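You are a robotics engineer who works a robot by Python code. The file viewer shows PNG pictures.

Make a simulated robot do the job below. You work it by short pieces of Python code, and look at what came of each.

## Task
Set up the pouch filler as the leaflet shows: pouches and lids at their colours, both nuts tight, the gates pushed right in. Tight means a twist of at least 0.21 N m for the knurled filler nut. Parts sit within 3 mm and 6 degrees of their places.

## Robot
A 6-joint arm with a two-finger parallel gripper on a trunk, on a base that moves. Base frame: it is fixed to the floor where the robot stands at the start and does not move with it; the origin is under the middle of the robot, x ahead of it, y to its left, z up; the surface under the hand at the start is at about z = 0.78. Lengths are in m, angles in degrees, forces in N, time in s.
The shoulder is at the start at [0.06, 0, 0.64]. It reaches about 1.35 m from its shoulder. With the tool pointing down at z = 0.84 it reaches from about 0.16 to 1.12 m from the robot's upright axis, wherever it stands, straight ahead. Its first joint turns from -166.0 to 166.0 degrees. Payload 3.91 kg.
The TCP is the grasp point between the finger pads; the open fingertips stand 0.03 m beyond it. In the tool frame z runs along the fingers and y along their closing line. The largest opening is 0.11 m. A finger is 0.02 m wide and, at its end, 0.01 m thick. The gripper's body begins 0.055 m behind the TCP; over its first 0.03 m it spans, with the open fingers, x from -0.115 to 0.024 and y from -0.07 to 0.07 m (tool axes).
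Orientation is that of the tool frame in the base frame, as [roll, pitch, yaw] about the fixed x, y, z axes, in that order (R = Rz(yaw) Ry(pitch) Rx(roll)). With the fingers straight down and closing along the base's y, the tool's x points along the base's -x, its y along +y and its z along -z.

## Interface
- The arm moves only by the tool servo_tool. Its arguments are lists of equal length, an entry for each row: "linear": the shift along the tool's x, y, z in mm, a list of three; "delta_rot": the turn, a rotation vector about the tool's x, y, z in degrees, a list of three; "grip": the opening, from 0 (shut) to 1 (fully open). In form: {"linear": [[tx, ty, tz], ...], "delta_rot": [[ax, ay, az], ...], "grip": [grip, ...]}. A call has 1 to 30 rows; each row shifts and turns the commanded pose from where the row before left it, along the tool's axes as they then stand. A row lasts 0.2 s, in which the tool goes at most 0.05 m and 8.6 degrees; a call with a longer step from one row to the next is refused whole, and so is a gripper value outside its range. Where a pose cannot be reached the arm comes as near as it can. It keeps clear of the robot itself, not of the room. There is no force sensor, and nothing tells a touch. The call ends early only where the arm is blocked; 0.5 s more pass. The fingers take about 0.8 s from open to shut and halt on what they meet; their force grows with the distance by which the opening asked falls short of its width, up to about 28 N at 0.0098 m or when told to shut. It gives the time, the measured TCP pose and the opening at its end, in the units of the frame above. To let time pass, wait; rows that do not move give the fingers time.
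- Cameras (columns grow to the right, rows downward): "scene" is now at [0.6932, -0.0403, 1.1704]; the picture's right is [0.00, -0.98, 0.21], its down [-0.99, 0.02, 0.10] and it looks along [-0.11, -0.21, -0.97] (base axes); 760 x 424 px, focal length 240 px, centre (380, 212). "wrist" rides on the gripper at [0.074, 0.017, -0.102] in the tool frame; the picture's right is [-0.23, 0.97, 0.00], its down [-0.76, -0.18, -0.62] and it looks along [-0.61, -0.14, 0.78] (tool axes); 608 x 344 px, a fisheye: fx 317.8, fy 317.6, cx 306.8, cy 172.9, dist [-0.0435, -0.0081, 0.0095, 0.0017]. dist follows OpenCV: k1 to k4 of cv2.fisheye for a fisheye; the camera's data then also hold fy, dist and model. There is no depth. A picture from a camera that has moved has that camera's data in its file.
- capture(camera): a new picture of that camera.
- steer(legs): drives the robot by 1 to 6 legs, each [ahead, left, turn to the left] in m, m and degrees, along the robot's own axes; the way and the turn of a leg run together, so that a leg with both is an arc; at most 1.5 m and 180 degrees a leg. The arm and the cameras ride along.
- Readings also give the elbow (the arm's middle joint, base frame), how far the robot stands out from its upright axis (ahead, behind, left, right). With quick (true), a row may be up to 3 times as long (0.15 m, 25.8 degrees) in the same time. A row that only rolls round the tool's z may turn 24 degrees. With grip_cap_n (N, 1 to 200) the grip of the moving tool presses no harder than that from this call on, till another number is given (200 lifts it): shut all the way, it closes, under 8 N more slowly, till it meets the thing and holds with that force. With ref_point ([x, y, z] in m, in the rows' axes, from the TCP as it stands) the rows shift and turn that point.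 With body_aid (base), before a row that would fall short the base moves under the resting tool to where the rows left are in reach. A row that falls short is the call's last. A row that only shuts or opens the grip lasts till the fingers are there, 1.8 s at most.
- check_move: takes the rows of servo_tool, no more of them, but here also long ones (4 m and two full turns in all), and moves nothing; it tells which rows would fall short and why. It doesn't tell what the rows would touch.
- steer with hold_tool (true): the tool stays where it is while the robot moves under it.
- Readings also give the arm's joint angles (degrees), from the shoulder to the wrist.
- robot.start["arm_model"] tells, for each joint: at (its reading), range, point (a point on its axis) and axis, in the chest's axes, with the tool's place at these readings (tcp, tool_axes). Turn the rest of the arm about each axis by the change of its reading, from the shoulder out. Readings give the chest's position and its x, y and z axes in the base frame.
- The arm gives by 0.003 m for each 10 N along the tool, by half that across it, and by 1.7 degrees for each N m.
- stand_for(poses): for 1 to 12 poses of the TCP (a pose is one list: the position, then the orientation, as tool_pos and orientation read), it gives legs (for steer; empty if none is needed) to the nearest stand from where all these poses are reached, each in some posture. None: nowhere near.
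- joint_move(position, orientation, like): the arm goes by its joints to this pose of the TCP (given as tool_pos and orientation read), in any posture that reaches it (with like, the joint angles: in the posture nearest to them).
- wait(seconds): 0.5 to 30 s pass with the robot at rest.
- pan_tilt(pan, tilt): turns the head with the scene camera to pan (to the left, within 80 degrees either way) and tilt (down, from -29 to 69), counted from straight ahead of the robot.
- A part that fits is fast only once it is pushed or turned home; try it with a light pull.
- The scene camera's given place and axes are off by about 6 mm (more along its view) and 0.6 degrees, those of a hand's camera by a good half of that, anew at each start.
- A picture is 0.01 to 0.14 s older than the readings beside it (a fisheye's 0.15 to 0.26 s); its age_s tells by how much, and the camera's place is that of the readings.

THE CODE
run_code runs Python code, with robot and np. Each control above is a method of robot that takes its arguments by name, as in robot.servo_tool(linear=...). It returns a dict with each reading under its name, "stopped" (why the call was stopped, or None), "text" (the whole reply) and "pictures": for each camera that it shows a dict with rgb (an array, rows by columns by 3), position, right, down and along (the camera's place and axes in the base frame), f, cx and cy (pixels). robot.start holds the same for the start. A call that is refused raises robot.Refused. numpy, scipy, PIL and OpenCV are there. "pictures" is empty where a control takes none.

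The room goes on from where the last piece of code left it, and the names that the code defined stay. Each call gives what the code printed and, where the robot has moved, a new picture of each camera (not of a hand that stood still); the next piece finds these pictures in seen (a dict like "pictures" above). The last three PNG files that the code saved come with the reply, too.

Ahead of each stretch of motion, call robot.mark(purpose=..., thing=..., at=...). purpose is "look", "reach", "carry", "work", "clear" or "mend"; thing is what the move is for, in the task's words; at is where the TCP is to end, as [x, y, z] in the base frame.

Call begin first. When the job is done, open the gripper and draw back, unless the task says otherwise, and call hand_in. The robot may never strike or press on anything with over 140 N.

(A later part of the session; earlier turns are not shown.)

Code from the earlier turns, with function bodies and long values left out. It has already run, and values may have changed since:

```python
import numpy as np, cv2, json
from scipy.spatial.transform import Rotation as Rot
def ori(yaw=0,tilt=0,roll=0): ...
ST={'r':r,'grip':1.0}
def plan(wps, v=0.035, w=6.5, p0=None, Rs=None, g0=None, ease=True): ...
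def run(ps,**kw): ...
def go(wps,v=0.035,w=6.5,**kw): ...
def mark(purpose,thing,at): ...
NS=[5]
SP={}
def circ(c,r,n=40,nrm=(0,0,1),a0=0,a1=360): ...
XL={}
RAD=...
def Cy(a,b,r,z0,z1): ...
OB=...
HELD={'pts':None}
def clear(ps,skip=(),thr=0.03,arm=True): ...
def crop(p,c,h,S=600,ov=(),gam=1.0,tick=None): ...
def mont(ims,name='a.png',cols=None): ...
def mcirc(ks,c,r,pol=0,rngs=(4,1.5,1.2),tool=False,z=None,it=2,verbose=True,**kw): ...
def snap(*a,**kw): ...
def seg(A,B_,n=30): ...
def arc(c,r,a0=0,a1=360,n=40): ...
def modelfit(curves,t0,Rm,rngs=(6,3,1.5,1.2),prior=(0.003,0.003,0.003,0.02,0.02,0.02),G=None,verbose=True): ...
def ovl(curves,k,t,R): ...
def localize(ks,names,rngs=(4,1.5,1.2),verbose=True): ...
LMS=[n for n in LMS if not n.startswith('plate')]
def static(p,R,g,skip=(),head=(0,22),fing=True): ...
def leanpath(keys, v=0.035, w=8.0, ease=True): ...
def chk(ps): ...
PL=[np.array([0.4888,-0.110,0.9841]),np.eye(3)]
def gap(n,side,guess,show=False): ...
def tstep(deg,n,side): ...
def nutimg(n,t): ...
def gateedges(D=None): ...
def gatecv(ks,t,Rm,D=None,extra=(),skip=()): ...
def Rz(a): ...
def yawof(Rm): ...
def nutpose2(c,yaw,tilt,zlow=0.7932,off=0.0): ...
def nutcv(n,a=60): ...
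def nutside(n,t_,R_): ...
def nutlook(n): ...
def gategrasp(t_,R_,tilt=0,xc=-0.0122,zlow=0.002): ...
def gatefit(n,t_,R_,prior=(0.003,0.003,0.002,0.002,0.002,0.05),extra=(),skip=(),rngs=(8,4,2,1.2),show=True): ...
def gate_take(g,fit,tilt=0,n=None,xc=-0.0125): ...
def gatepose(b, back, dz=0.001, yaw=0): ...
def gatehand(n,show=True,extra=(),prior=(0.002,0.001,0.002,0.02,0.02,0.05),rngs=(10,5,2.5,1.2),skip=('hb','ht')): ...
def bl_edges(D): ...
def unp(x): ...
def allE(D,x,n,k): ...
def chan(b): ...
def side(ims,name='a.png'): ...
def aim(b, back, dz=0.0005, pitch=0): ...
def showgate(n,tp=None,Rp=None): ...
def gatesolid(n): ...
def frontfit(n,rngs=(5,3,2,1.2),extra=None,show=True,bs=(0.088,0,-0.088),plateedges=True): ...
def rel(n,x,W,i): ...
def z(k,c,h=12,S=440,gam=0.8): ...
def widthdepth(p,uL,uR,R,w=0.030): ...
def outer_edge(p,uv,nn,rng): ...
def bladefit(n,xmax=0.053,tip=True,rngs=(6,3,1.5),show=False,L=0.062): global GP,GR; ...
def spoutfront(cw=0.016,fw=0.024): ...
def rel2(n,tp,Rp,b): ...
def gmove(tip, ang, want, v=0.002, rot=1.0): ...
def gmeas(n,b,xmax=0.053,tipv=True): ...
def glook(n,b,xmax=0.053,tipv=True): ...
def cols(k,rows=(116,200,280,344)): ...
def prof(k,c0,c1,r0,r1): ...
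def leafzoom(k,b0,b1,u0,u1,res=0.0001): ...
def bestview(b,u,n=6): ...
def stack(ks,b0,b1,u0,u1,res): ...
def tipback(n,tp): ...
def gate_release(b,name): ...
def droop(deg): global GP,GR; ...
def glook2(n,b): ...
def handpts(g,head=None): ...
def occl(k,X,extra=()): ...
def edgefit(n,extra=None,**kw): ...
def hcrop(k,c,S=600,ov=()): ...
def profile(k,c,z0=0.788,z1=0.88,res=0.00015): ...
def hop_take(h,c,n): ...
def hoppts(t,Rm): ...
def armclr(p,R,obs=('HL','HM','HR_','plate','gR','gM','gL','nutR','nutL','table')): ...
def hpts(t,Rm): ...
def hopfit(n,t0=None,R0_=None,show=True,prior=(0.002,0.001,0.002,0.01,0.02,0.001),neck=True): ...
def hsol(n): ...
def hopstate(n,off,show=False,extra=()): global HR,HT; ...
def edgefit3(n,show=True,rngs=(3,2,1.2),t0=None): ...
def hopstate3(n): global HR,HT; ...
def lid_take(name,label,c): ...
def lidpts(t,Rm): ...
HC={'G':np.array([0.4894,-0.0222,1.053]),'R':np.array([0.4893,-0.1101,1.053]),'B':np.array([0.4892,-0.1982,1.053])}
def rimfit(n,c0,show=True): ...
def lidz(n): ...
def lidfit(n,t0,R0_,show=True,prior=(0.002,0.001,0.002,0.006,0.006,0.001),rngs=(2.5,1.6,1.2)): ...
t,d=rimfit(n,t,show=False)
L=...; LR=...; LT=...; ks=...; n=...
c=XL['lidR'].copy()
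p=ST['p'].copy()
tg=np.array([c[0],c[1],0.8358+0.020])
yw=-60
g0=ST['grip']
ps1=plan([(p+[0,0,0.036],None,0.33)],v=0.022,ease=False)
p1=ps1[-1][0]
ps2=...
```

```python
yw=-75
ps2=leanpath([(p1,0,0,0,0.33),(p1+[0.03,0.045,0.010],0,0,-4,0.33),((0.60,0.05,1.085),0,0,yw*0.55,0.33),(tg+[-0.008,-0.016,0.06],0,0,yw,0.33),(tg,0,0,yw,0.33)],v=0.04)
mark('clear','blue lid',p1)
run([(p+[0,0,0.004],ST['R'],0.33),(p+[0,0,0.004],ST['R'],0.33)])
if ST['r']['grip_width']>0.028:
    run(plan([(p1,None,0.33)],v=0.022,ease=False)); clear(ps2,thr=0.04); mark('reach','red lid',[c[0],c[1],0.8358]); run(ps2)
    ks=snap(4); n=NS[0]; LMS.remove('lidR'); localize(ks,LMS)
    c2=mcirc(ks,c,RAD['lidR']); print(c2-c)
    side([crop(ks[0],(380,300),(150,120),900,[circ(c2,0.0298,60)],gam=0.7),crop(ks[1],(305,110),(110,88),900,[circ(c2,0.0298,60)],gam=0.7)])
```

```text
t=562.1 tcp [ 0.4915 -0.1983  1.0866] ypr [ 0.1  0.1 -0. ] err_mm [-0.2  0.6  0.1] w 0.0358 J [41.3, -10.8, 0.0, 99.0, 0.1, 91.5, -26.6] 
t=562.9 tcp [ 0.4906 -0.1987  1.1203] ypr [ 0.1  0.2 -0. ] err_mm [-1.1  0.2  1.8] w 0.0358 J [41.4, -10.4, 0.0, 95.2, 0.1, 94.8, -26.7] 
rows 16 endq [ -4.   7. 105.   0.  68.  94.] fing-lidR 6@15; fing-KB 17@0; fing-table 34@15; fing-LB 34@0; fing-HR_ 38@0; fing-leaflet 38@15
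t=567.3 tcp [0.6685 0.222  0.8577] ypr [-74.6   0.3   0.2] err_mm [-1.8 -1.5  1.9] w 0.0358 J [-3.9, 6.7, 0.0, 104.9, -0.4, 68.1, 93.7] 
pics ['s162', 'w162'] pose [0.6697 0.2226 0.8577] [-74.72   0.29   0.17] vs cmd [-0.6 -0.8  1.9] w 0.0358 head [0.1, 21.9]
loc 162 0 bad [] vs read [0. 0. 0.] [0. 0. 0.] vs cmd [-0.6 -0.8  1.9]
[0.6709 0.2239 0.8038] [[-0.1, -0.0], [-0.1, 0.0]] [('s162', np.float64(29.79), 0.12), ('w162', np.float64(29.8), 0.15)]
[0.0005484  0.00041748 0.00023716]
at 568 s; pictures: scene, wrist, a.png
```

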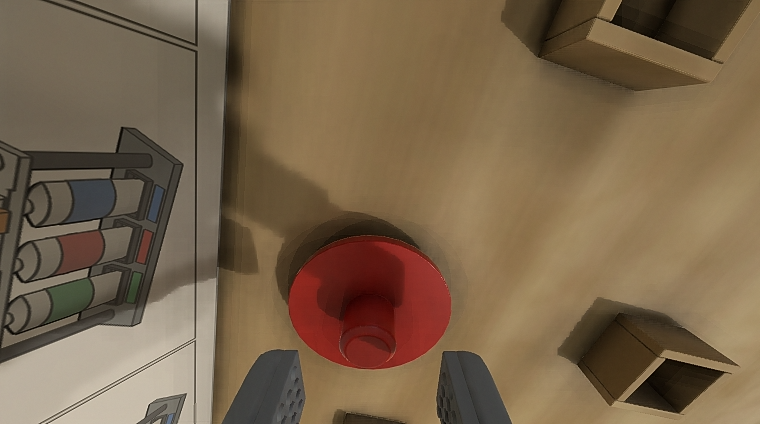

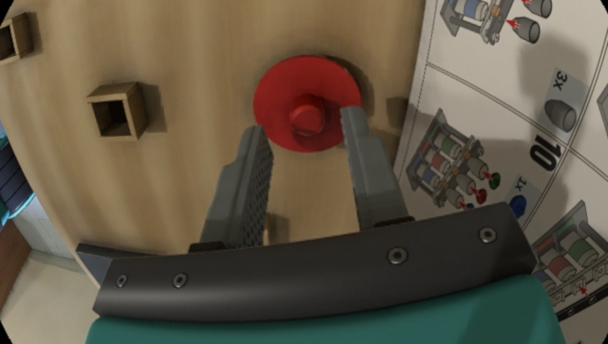

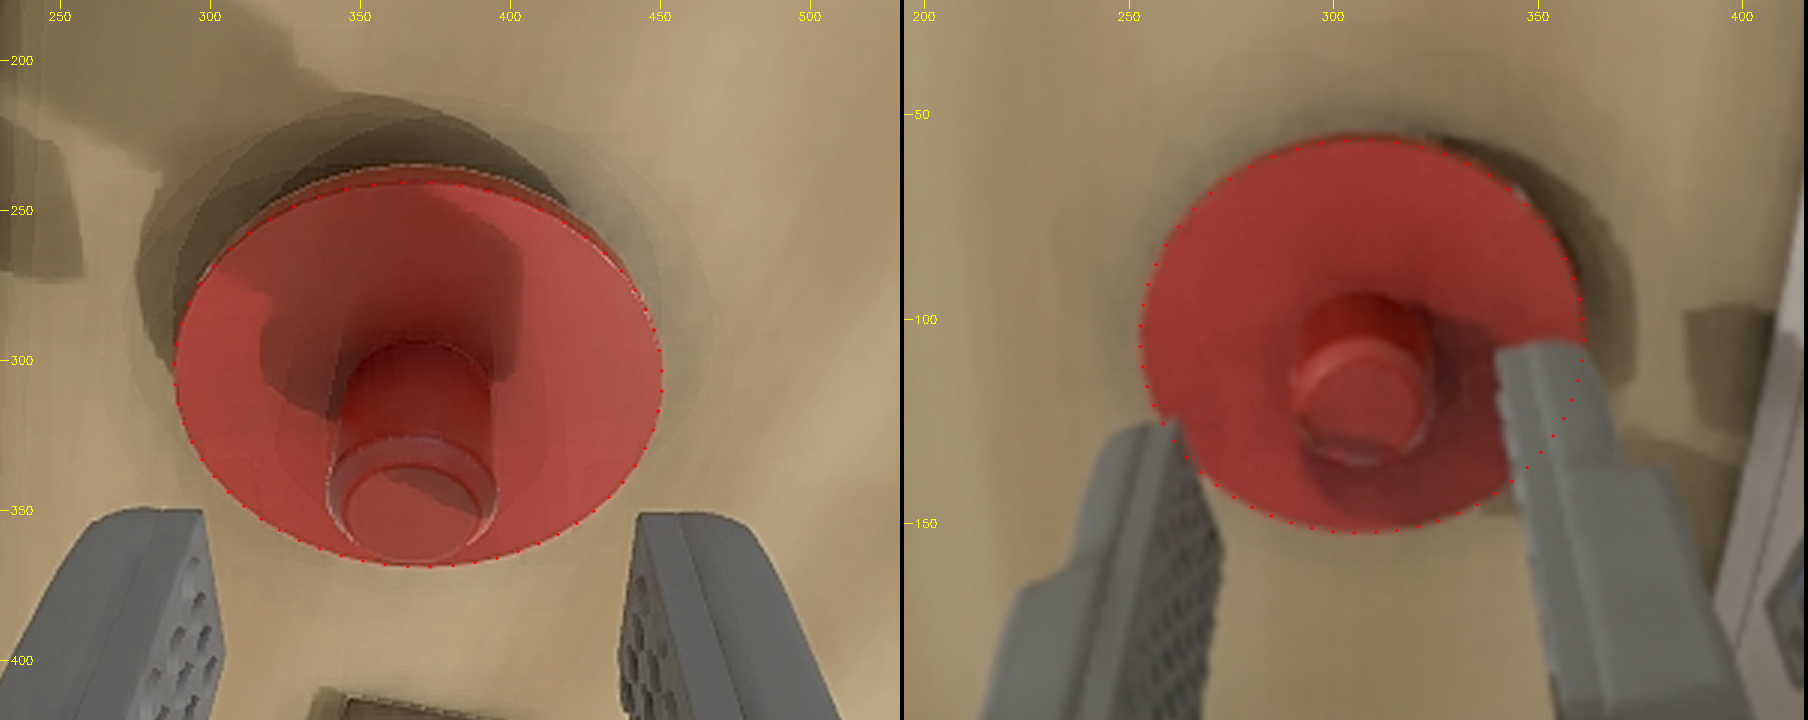

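```python
n=lid_take('lidR','red lid',c2+[-0.0002,-0.0003,0])
LT,LR=lidfit(n,np.array([0.0003,0,0.0317]),np.eye(3))
HELD['pts']=lidpts(LT,LR)
p=ST['p']; tg=HC['R']+[0.0013+LT[0],-0.0012,LT[2]+0.012+0.007]
ps=leanpath([(p,0,0,yw,0),(p+[0,0,0.025],0,0,yw,0),((0.645,0.15,1.0),0,0,yw*0.75,0),((0.57,-0.045,1.122),0,0,yw*0.2,0),((0.50,-0.106,1.126),0,0,0,0),(tg,0,0,0,0)],v=0.034)
clear(ps,thr=0.06)
```

```text
t=569.2 tcp [0.6702 0.2225 0.8351] ypr [-74.7   0.4   0. ] err_mm [-1.1 -1.9  1.2] w 0.0304 J [-4.0, 7.6, 0.0, 106.3, -0.4, 65.9, 93.8] 
t=570.5 tcp [0.6697 0.2229 0.8349] ypr [-74.7   0.4  -0.1] err_mm [-1.6 -1.5  1. ] w 0.0167 J [-4.1, 7.6, 0.0, 106.3, -0.4, 66.0, 93.9] 
pics ['s163', 'w163'] pose [0.6706 0.2239 0.8343] [-74.74   0.37  -0.11] vs cmd [-0.7 -0.5  0.4] w 0.0167 head [0.1, 21.9]
fit dx [-0.97 -0.1  -1.13] [ 0.33 -0.13  0.  ] [('s163', 54, 0.4, 0.49), ('s163', 24, -0.2, 0.23), ('w163', 17, 0.1, 0.24), ('w163', 21, 0.6, 0.63)]
lid top in tool [-0.67 -0.1  30.57] tilt [ 0.33 -0.13  0.  ]
rows 18 endq [ 31. -13. 100.   0.  94. -16.] held-HM 7@17; held-table 7@0; fing-HM 20@17; fing-table 20@0; held-leaflet 28@0; held-leaffoot 29@0; held-LB 29@17; held-LG 31@15; held-HR_ 31@17; held-HL 33@17; held-KG 39@15; head-leaflet 39@0; fing-leaflet 46@0; body-leaflet 47@0; fing-leaffoot 47@0; fing-LG 48@15; held-KB 48@17; held-hopL_holder 48@0; fing-LB 50@17; fing-HR_ 51@17; fing-HL 51@15; fing-KG 55@15; neck-leaflet 59@0
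at 571 s; pictures: scene, wrist, a.png
```

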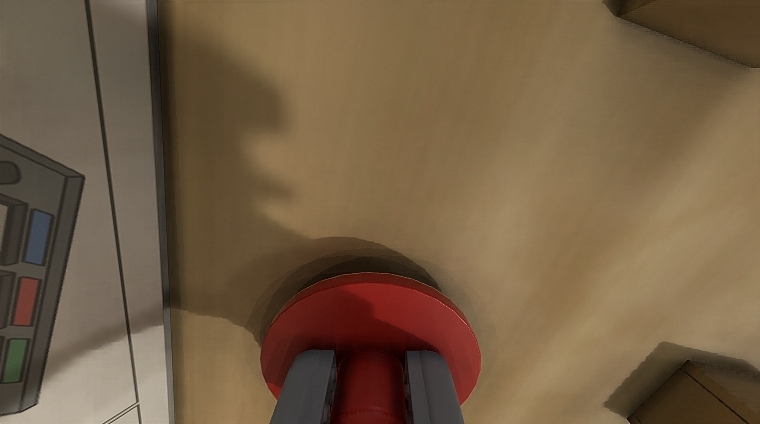

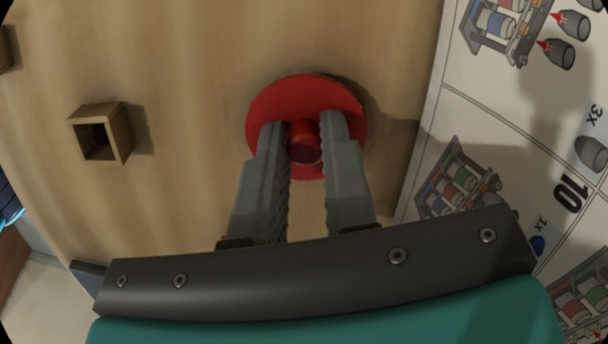

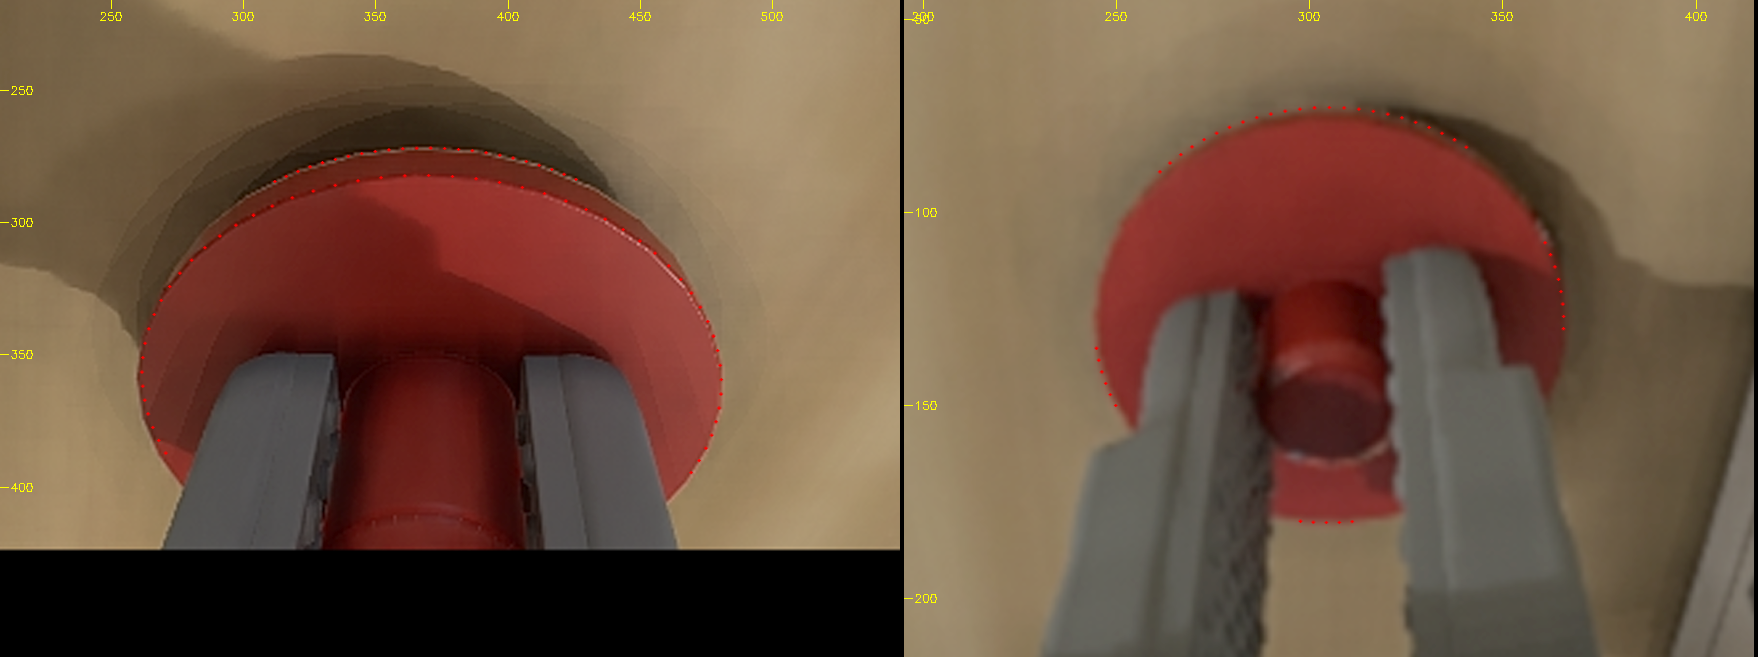

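```python
mark('carry','red lid',HC['R']+[0,0,0.0346]); run(ps)
ks=snap(4); n=NS[0]; localize(ks,LMS); LT,LR=lidfit(n,LT,LR,show=True); t,d=rimfit(n,HC['R'])
```

```text
t=575.1 tcp [ 0.4889 -0.1112  1.102 ] ypr [-0.1  0.1 -0.2] err_mm [-1.   0.1 -0.6] w 0.0167 J [31.3, -13.8, 0.0, 100.0, -0.1, 93.5, -16.4] 
pics ['s164', 'w164'] pose [ 0.4883 -0.1114  1.1025] [-0.13  0.11 -0.23] vs cmd [-1.6 -0.1 -0.1] w 0.0167 head [0.1, 21.9]
loc 164 9 bad [] vs read [0.2 0.3 0.4] [ 0.03 -0.02  0.01] vs cmd [-1.4  0.2  0.3]
fit dx [ 0.36 -0.09  0.36] [ 0.1  -0.01  0.  ] [('s164', 18, -0.0, 0.43), ('s164', 2, -0.1, 0.2), ('w164', 4, 0.2, 0.4)]
lid top in tool [-0.31 -0.19 30.93] tilt [ 0.44 -0.13 -0.  ]
fit dx [-0.11 -0.3   0.11] [ 0.02 -0.01  0.  ] [('s164', 22, 0.4, 0.56), ('s164', 46, -0.1, 0.21), ('w164', 7, 0.1, 0.13), ('w164', 24, -0.0, 0.15)]
rim [ 0.4892 -0.1104  1.0531] plug-rim mm [-0.24 -1.19  6.79] lid lean [-0.27  0.64]
at 576 s; pictures: scene, wrist, a.png, b.png
```

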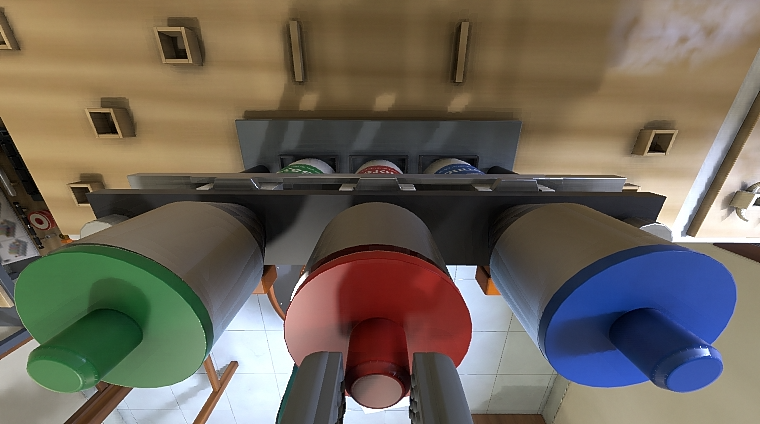

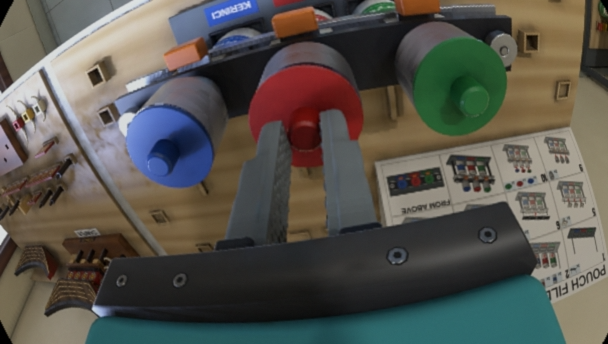

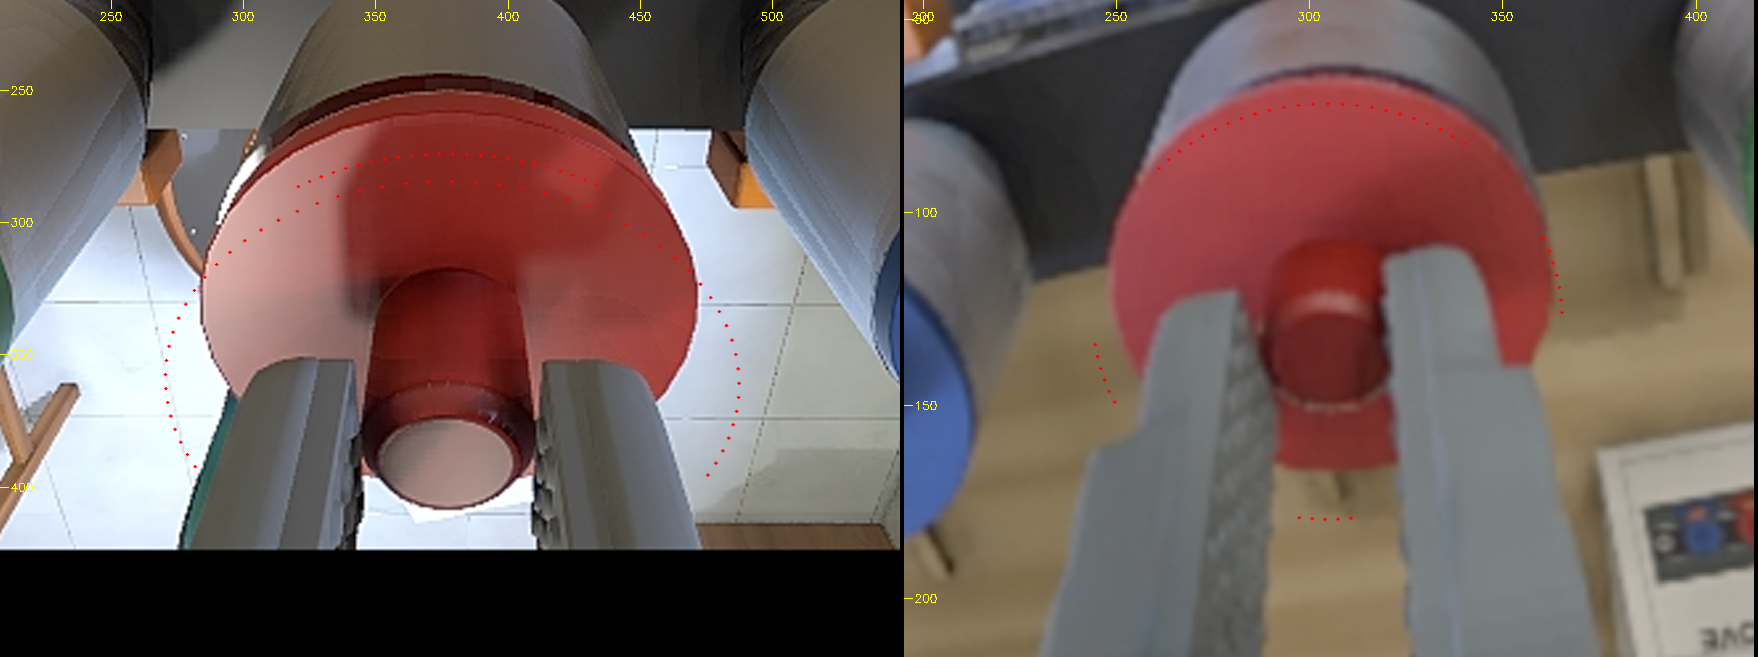

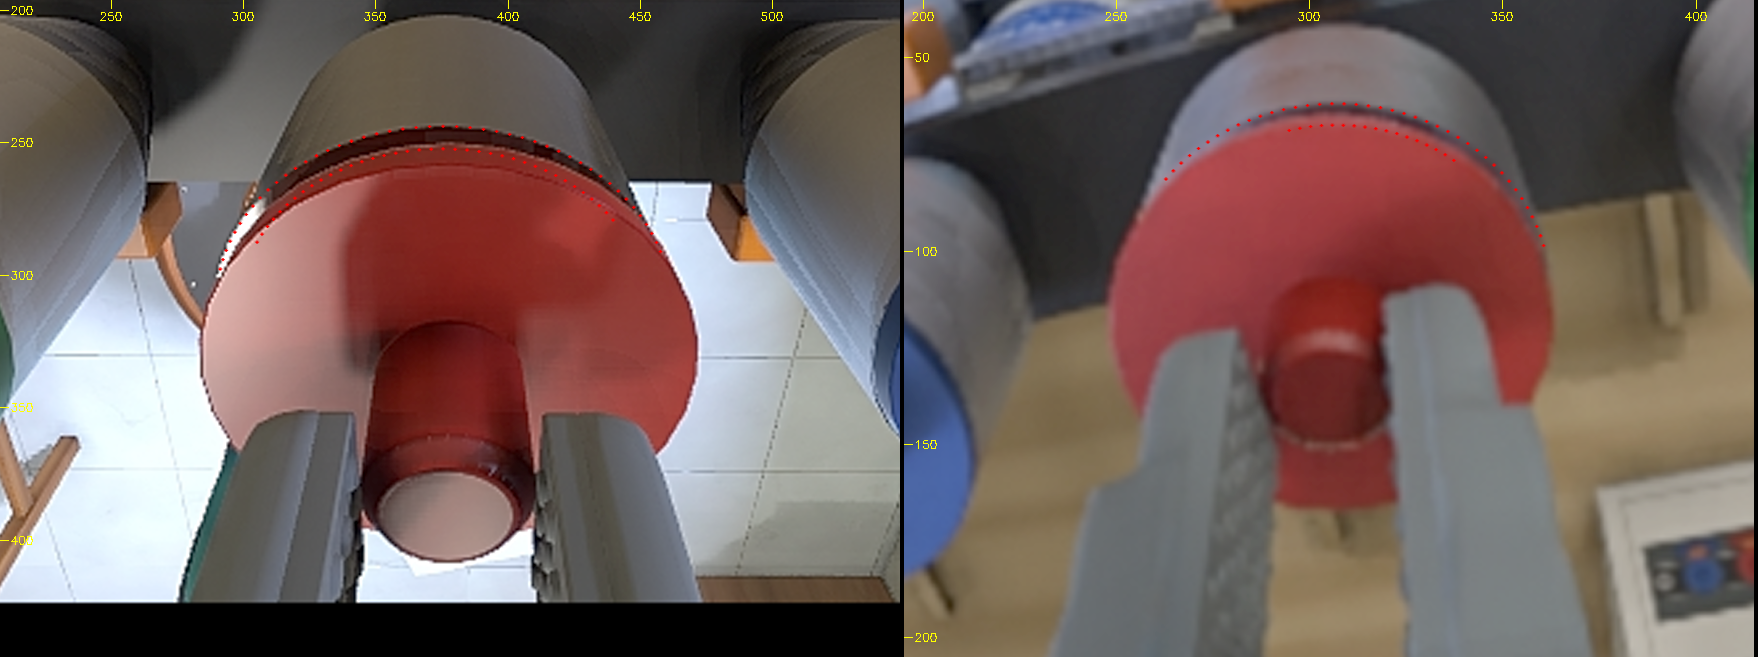

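```python
LT,LR=lidfit(n,np.array([-0.0003,0,0.0412]),np.eye(3),show=False,rngs=(4,2.5,1.6,1.2)); LT,LR=lidfit(n,LT,LR,show=True); L=lidz(n); t,d=rimfit(n,HC['R'])
print('G',mcirc(ks,[0.4893,-0.0224,1.057],0.0298),'B',mcirc(ks,[0.4893,-0.1984,1.057],0.0298))
```

```text
lid top in tool [-0.69  0.25 41.8 ] tilt [ 0.01  0.27 -0.  ]
fit dx [ 0.02  0.01 -0.04] [-0.    0.23 -0.  ] [('s164', 53, -0.2, 0.38), ('s164', 24, -0.1, 0.17), ('w164', 20, 0.1, 0.17), ('w164', 24, -0.3, 0.34)]
lid top in tool [-0.67  0.26 41.76] tilt [ 0.01  0.49 -0.  ]
lid top [ 0.4893 -0.111   1.0611] lean [0.36 0.21] tool-cmd [-1.4  0.2  0.3]
fit dx [-0.09 -0.39  0.23] [ 0. -0. -0.] [('s164', 19, -0.0, 0.12), ('w164', 8, 0.0, 0.04)]
rim [ 0.4892 -0.1105  1.0532] plug-rim mm [-0.01 -0.59 -4.17] lid lean [0.36 0.21]
[ 0.4884 -0.0225  1.0569] [[0.4, -0.0], [0.2, 0.1]] [('s164', np.float64(29.84), 0.19), ('w164', np.float64(29.85), 0.08)]
[ 0.4894 -0.1981  1.0569] [[0.2, 0.0], [0.1, -0.1]] [('s164', np.float64(29.73), 0.2), ('w164', np.float64(29.77), 0.16)]
G [ 0.48838614 -0.02247828  1.05693919] B [ 0.48941218 -0.19807267  1.05691031]
at 576 s; pictures: a.png, b.png
```

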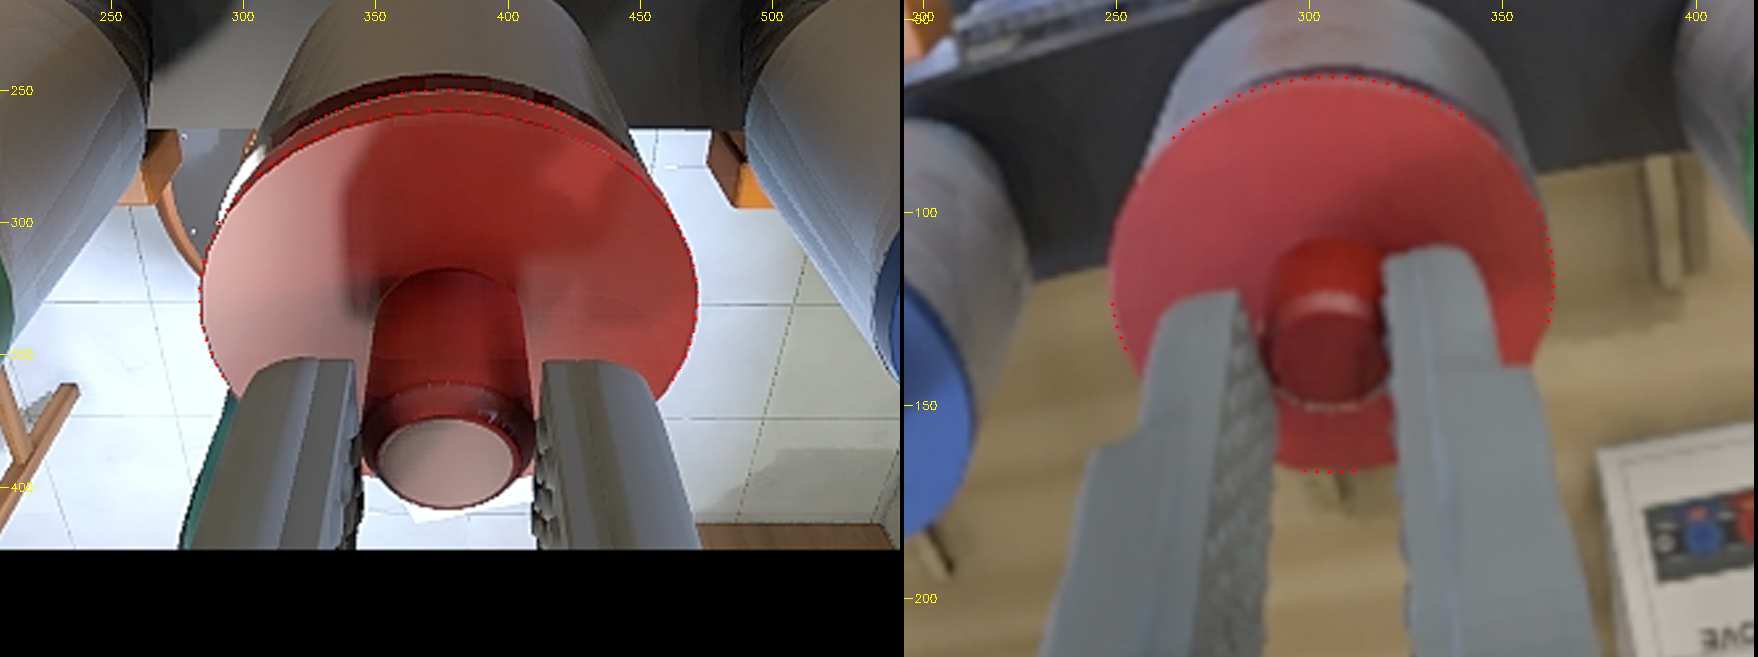

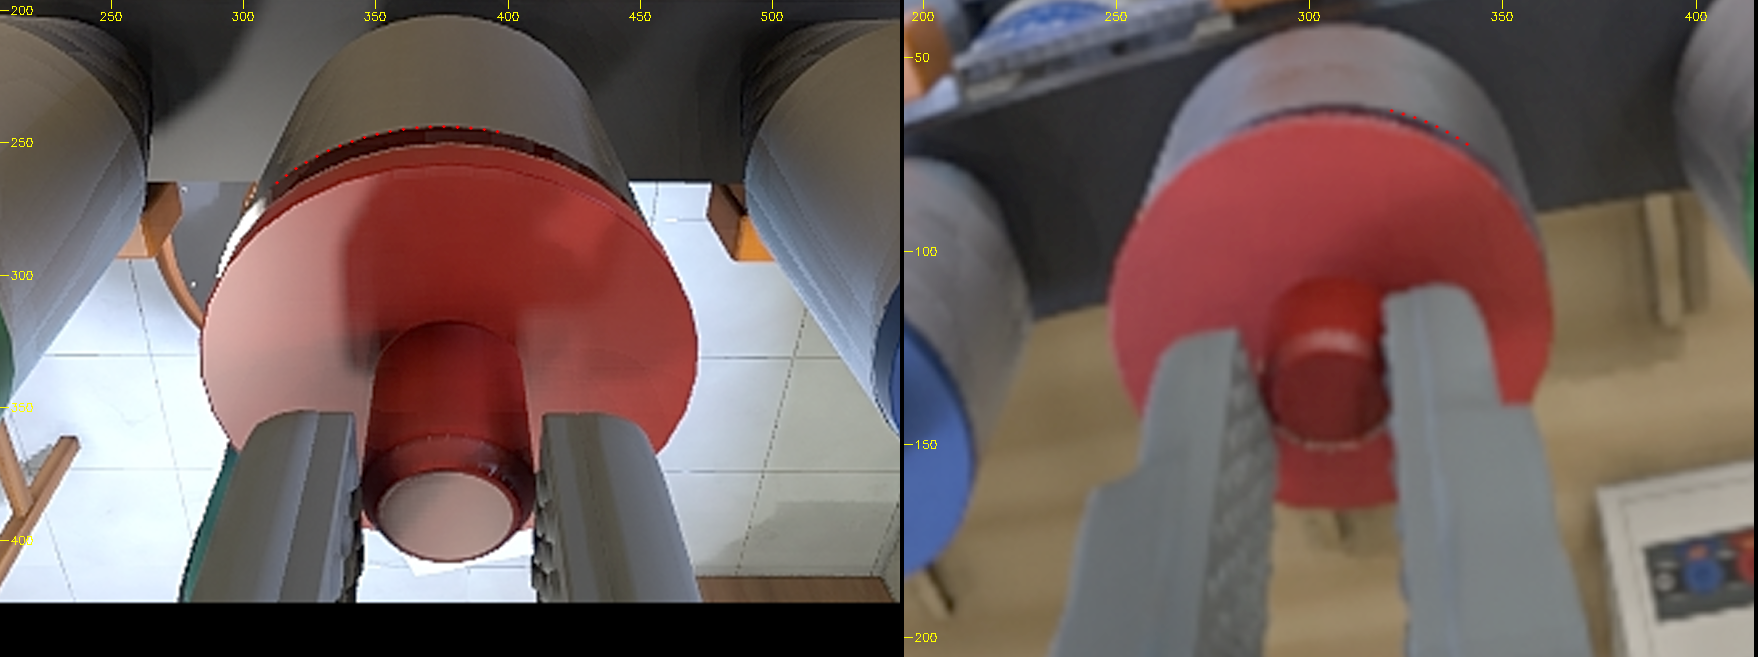

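```python
mark('work','red lid',HC['R']+[0,0,0.0455])
p=ST['p']; go([(p+[0,0.0004,-0.0078],None,0)],v=0.003)
ks=snap(4); n=NS[0]; localize(ks,LMS); LT,LR=lidfit(n,LT,LR,show=True,rngs=(4,2.5,1.6,1.2)); L=lidz(n)
```

```text
t=576.5 tcp [ 0.4871 -0.1104  1.098 ] ypr [-0.2  0.2 -0.2] err_mm [-2.9  0.5  3.2] w 0.0167 J [31.3, -14.0, 0.0, 100.6, -0.1, 93.0, -16.4] 
pics ['s165', 'w165'] pose [ 0.4876 -0.1106  1.0986] [-0.13  0.2  -0.22] vs cmd [-2.3  0.3  3.8] w 0.0167 head [0.1, 21.9]
loc 165 9 bad [] vs read [ 0.2 -0.1  0.2] [ 0.   -0.02 -0.01] vs cmd [-2.1  0.3  4. ]
fit dx [-0.05 -0.09 -0.25] [-0.13  0.06  0.  ] [('s165', 53, -0.1, 0.3), ('s165', 24, 0.1, 0.16), ('w165', 21, 0.1, 0.24), ('w165', 24, 0.0, 0.12)]
lid top in tool [-0.72  0.17 41.51] tilt [-0.12  0.55 -0.  ]
lid top [ 0.4887 -0.1106  1.0572] lean [0.33 0.1 ] tool-cmd [-2.1  0.3  4. ]
at 577 s; pictures: scene, wrist, a.png
```

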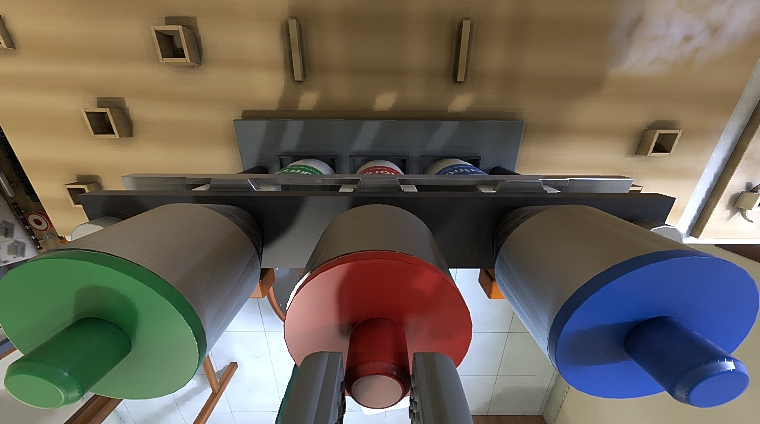

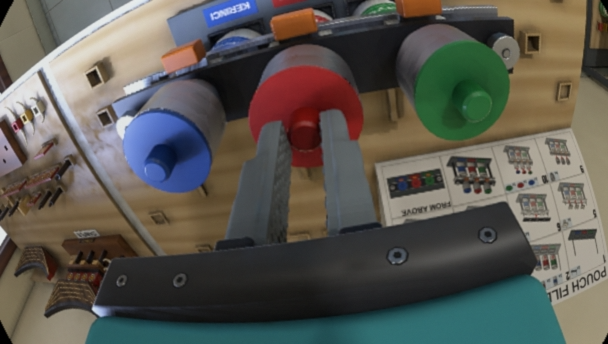

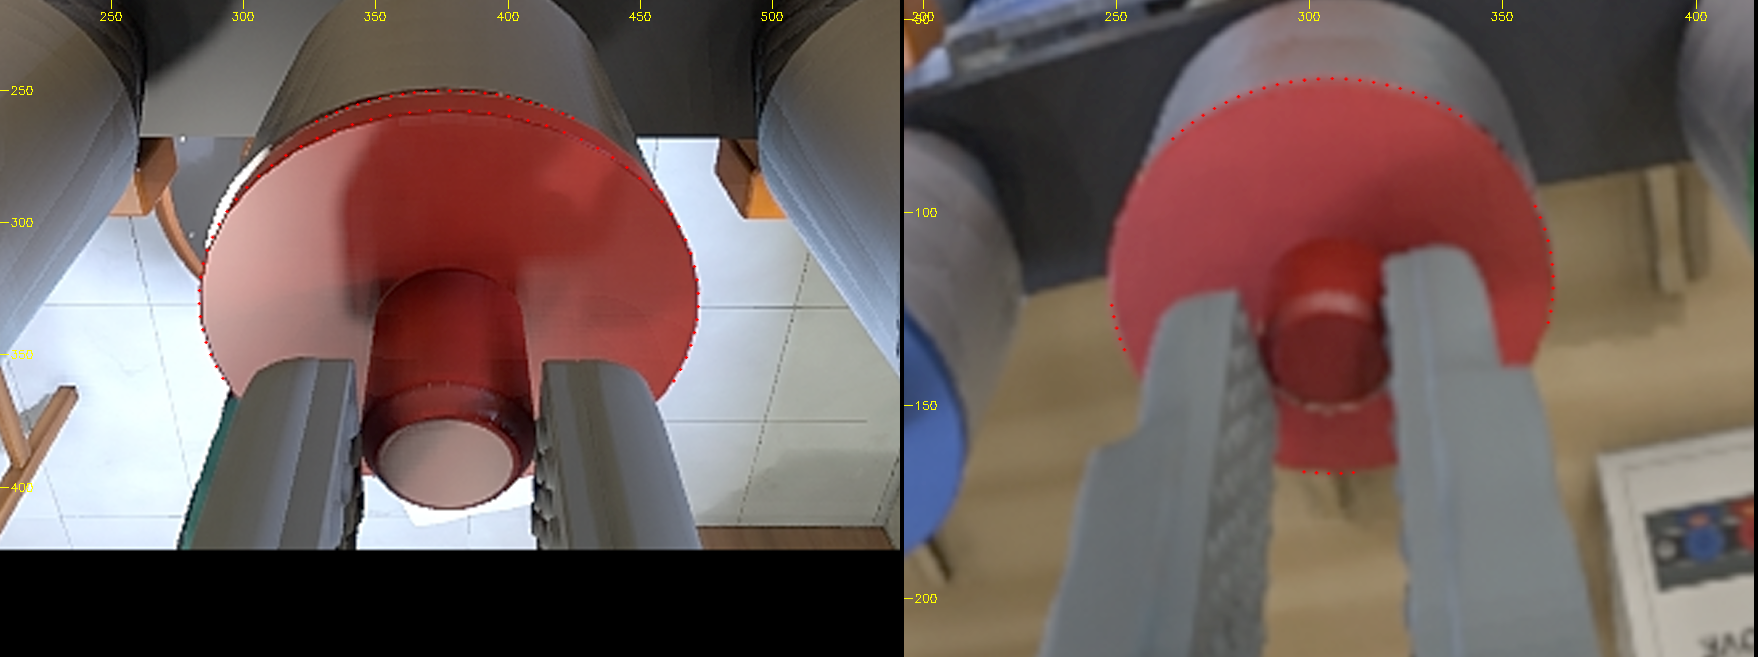

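```python
HELD['pts']=None; OB['LR_']=Cy(0.4888,-0.1106,0.030,1.053,1.057); OB['KR']=Cy(0.4888,-0.1106,0.009,1.057,1.074)
p=ST['p'].copy(); fin=np.array([0.335,-0.11,1.14])
g0=ST['grip']; ST['grip']=0.33
ps=leanpath([(p+[0,0,0.003],180,0,0,0.33),(p+[0,0,0.035],180,0,0,0.5),((0.43,-0.11,1.155),180,9,0,0.85),(fin,180,25,0,1.0)],v=0.03)
clear(ps,thr=0.05); chk(ps); ST['grip']=g0
```

```text
rows 8 endq [ 48. -34. 111.  14.  82. -33.] fing-KR 12@0; fing-LR_ 16@0; fing-HM 20@0; fing-LB 31@0; fing-LG 31@0; fing-HR_ 33@0; fing-HL 34@0; fing-KB 40@1; fing-KG 41@1
every row is in reach
at 577 s; pictures: scene, wrist
```

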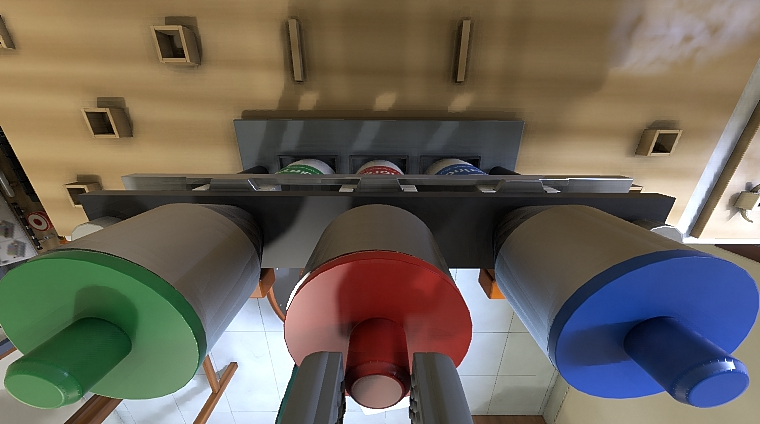

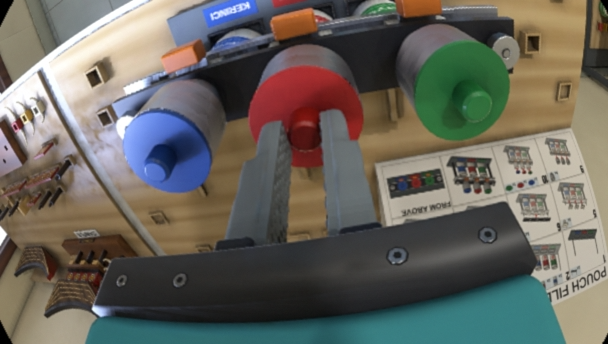

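```python
mark('clear','red lid',fin)
run([(p+[0,0,0.003],ST['R'],0.33),(p+[0,0,0.003],ST['R'],0.33)])
if ST['r']['grip_width']>0.028:
    run(ps); ks=snap(5); n=NS[0]; localize(ks,LMS)
    mont([crop(ks[0],(380,212),(380,212),1700,gam=0.8)],'a.png'); mont([np.ascontiguousarray(crop(ks[1],(304,172),(304,172),1700,gam=0.8)[::-1,::-1])],'b.png')
```

```text
t=577.8 tcp [ 0.4869 -0.1114  1.0976] ypr [-0.2  0.2 -0.2] err_mm [-3.  -0.5 -0.2] w 0.0359 J [31.4, -14.0, 0.0, 100.7, -0.1, 93.0, -16.4] 
t=580.0 tcp [ 0.3332 -0.1087  1.1402] ypr [-0.  25.2 -0. ] err_mm [-1.8  1.3  0.2] w 0.1096 J [48.7, -34.4, 0.0, 111.1, 13.8, 82.1, -33.2] 
pics ['s166', 'w166'] pose [ 0.3332 -0.108   1.1402] [ 0.03 25.12 -0.07] vs cmd [-1.8  2.   0.2] w 0.1096 head [0.1, 21.9]
loc 166 4 bad [] vs read [-0.  0.  0.] [ 0. -0.  0.] vs cmd [-1.8  2.   0.2]
at 581 s; pictures: scene, wrist, a.png, b.png
```

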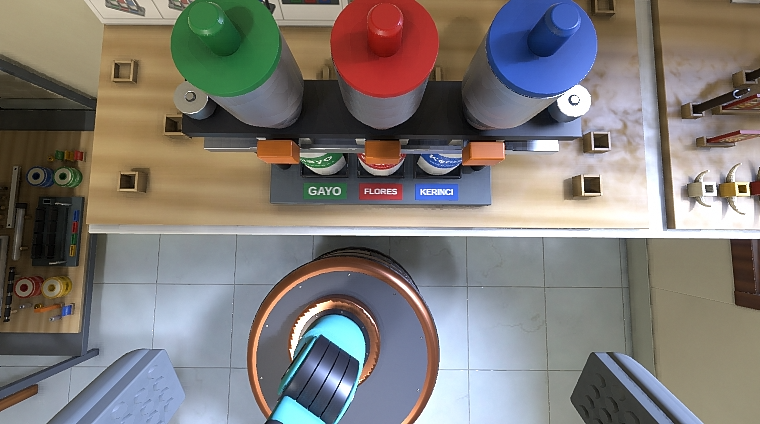

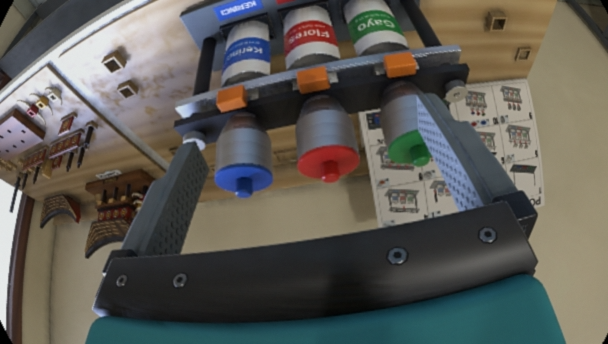

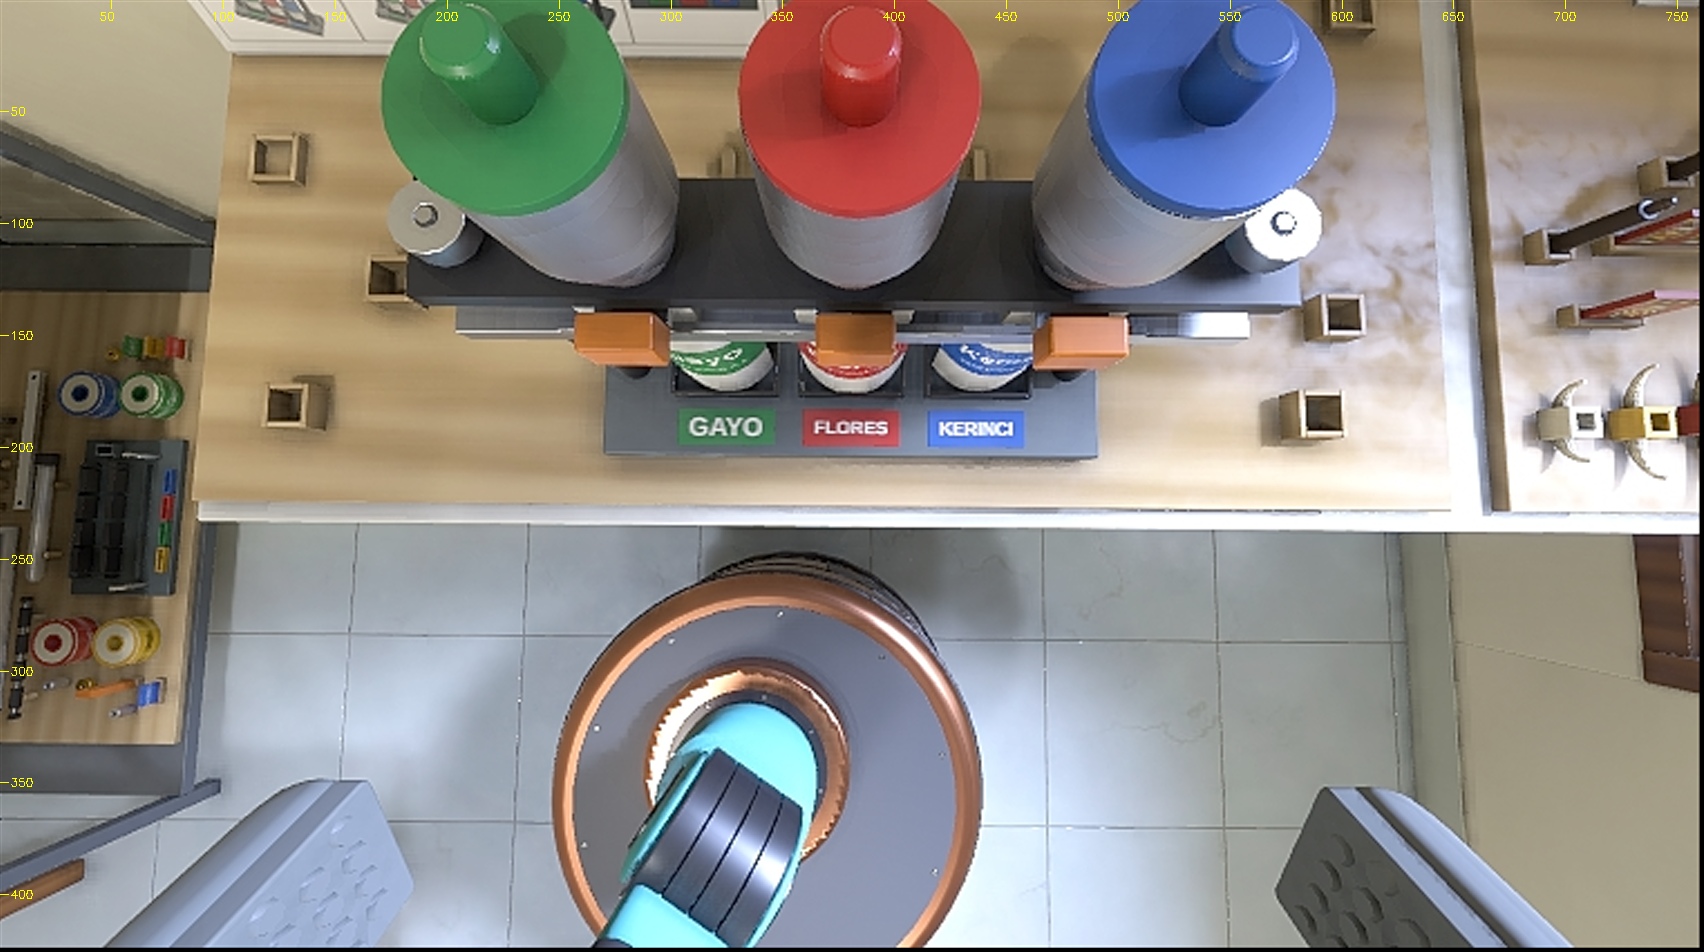

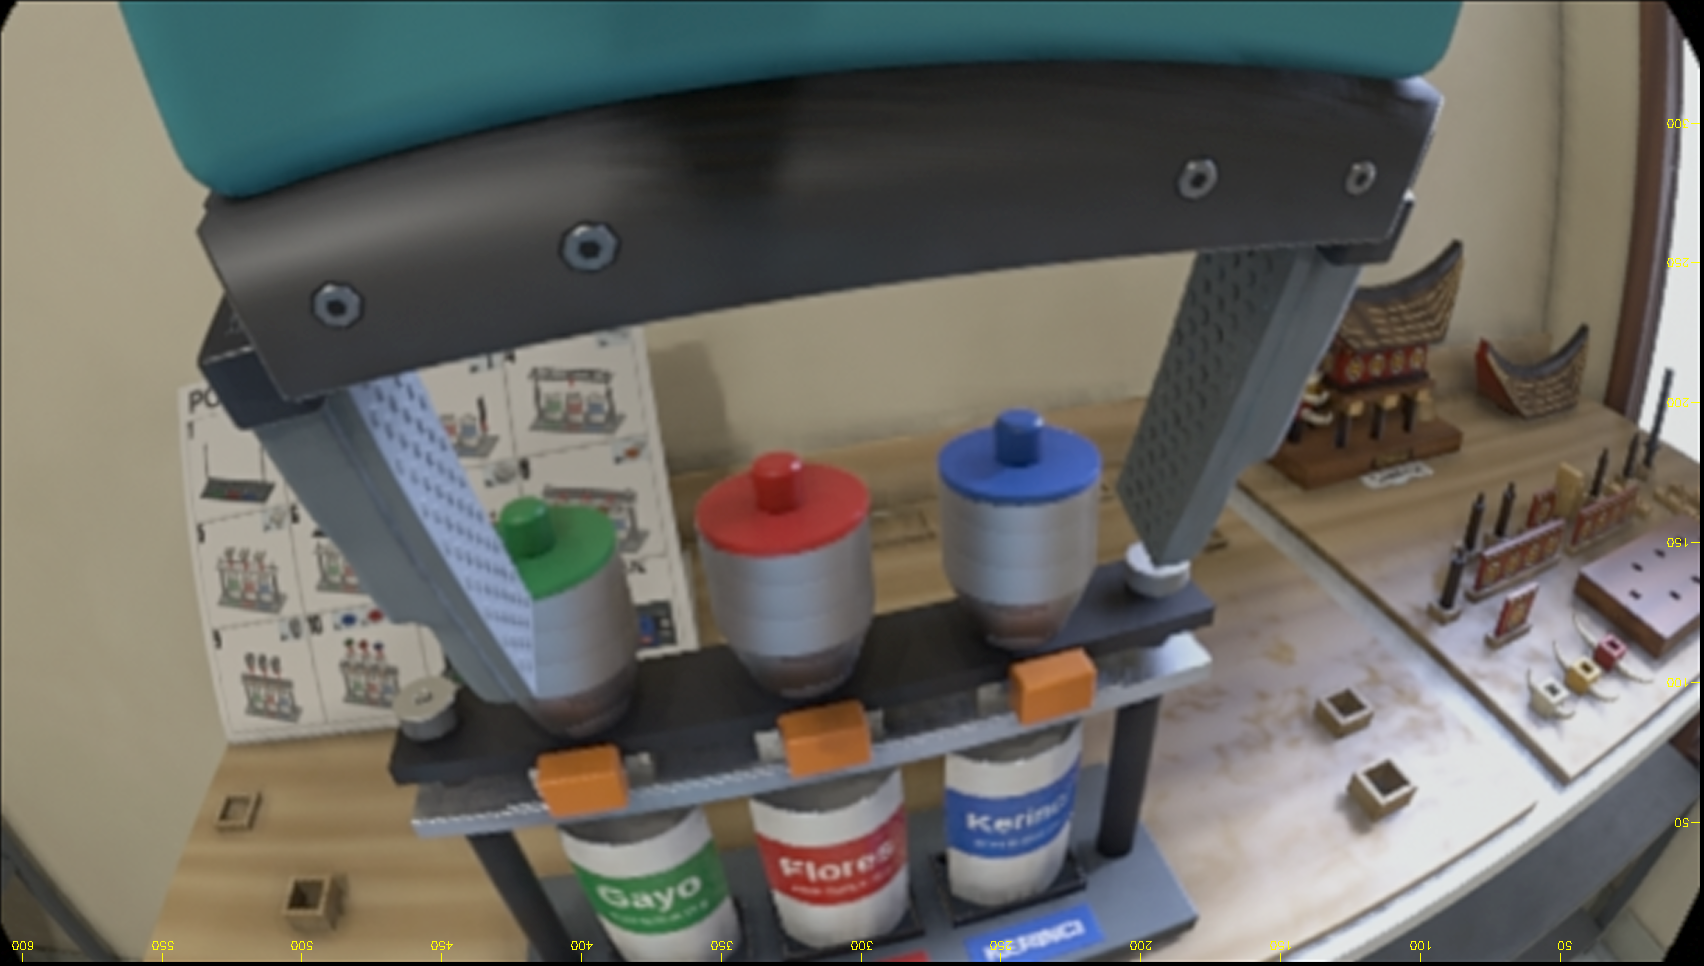

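```python
s_,w_=ks
for nm,b in(('green',-0.022),('red',-0.110),('blue',-0.198)):
    c0=np.array([0.4894,b,1.057]); T,R=SP[n]; cv=[]
    for k in ks:
        X,Tn=arc([0,0,0],0.0298,0,360,90); ok=~occl(k,c0+X,[Cy(c0[0],c0[1],0.0098,1.057,1.074)])
        cv.append((k,(X[ok],Tn[ok])))
    t,Rm=modelfit(cv,c0,np.eye(3),rngs=(2,1.5,1.2),prior=(0.002,0.002,0.002,0.02,0.02,0.001),verbose=False)
    print(nm,'lid off mm',((t-c0)*1000).round(1),'tilt',np.degrees(Rot.from_matrix(Rm).as_rotvec()).round(1))
ov=[]
for g in('gL','gM','gR'):
    _,c_,h_,R_=OB[g]; cv=[]
    for cur in(seg([-0.007,-0.013,0.01],[-0.007,0.013,0.01],14),seg([0.007,-0.013,0.01],[0.007,0.013,0.01],14),seg([-0.006,0.015,0.01],[0.006,0.015,0.01],8),seg([-0.006,-0.015,0.01],[0.006,-0.015,0.01],8)):
        cv.append((s_,cur))
    t,Rm=modelfit(cv,c_,R_,rngs=(2,1.2),prior=(0.003,0.003,0.0002,0.001,0.001,0.02),verbose=False); print(g,'handle centre',t.round(4),'rel. plate mm',((t-PL[0])*1000).round(1))
    ov.append(ovl(cv,s_,c_,R_))
pl=np.vstack([PL[0]+seg([-0.024,0.17,0],[-0.024,-0.17,0],80)[0]@PL[1].T,circ(np.array([0.4892,0.0416,0.999]),0.0138,24),circ(np.array([0.4888,-0.263,0.999]),0.0138,24)])
pz=[np.vstack([circ(np.array([0.4885,b,z]),1,24)*0+np.array([0.4885,b,z])+np.stack([0.0185*np.cos(np.linspace(0,6.28,24)),0.03325*np.sin(np.linspace(0,6.28,24)),np.zeros(24)],1) for z in(0.82,0.905)]) for b in(-0.02275,-0.11125,-0.19925)]
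mont([crop(s_,(382,140),(215,70),1800,[np.vstack(ov),pl],gam=0.8),np.ascontiguousarray(crop(w_,(320,55),(160,55),1800,[np.vstack(pz)],gam=0.8)[::-1,::-1])],cols=1)
print(ST['r']['text'])
```

```text
green lid off mm [-0.5 -0.  -0.3] tilt [ 0.4 -0.2  0. ]
red lid off mm [-0.1 -0.4 -0.5] tilt [ 0.8 -0.5 -0. ]
blue lid off mm [ 0.9 -0.3 -0.8] tilt [-0.3  0.   0. ]
gL handle centre [ 0.4523 -0.0203  0.978 ] rel. plate mm [-37.4  89.7  -6. ]
gM handle centre [ 0.4522 -0.1104  0.978 ] rel. plate mm [-37.5  -0.4  -6. ]
gR handle centre [ 0.4516 -0.1978  0.978 ] rel. plate mm [-38.  -87.8  -6. ]
clock: 580.5
tool_pos: [0.2938, -0.1901, 1.1401]
orientation: [-180.0, 25.2, 165.1]
grip_width: 0.1096
joint angles: [48.6, -34.4, 0.0, 111.1, 13.8, 82.2, -33.2]
elbow: [-0.1358, 0.2203, 1.1547]
robot x, y, heading: [0.0005, 0.0038, -0.0]
stands out: [0.368, 0.305, 0.32, 0.305]
chest position: [0.0613, 0.0008, 0.6394]
chest axes: [[1.0, 0.0, -0.0004], [0.0, 1.0, -0.0006], [0.0004, 0.0006, 1.0]]
head pan, tilt: [0.1, 21.9]
at 581 s; pictures: a.png
```

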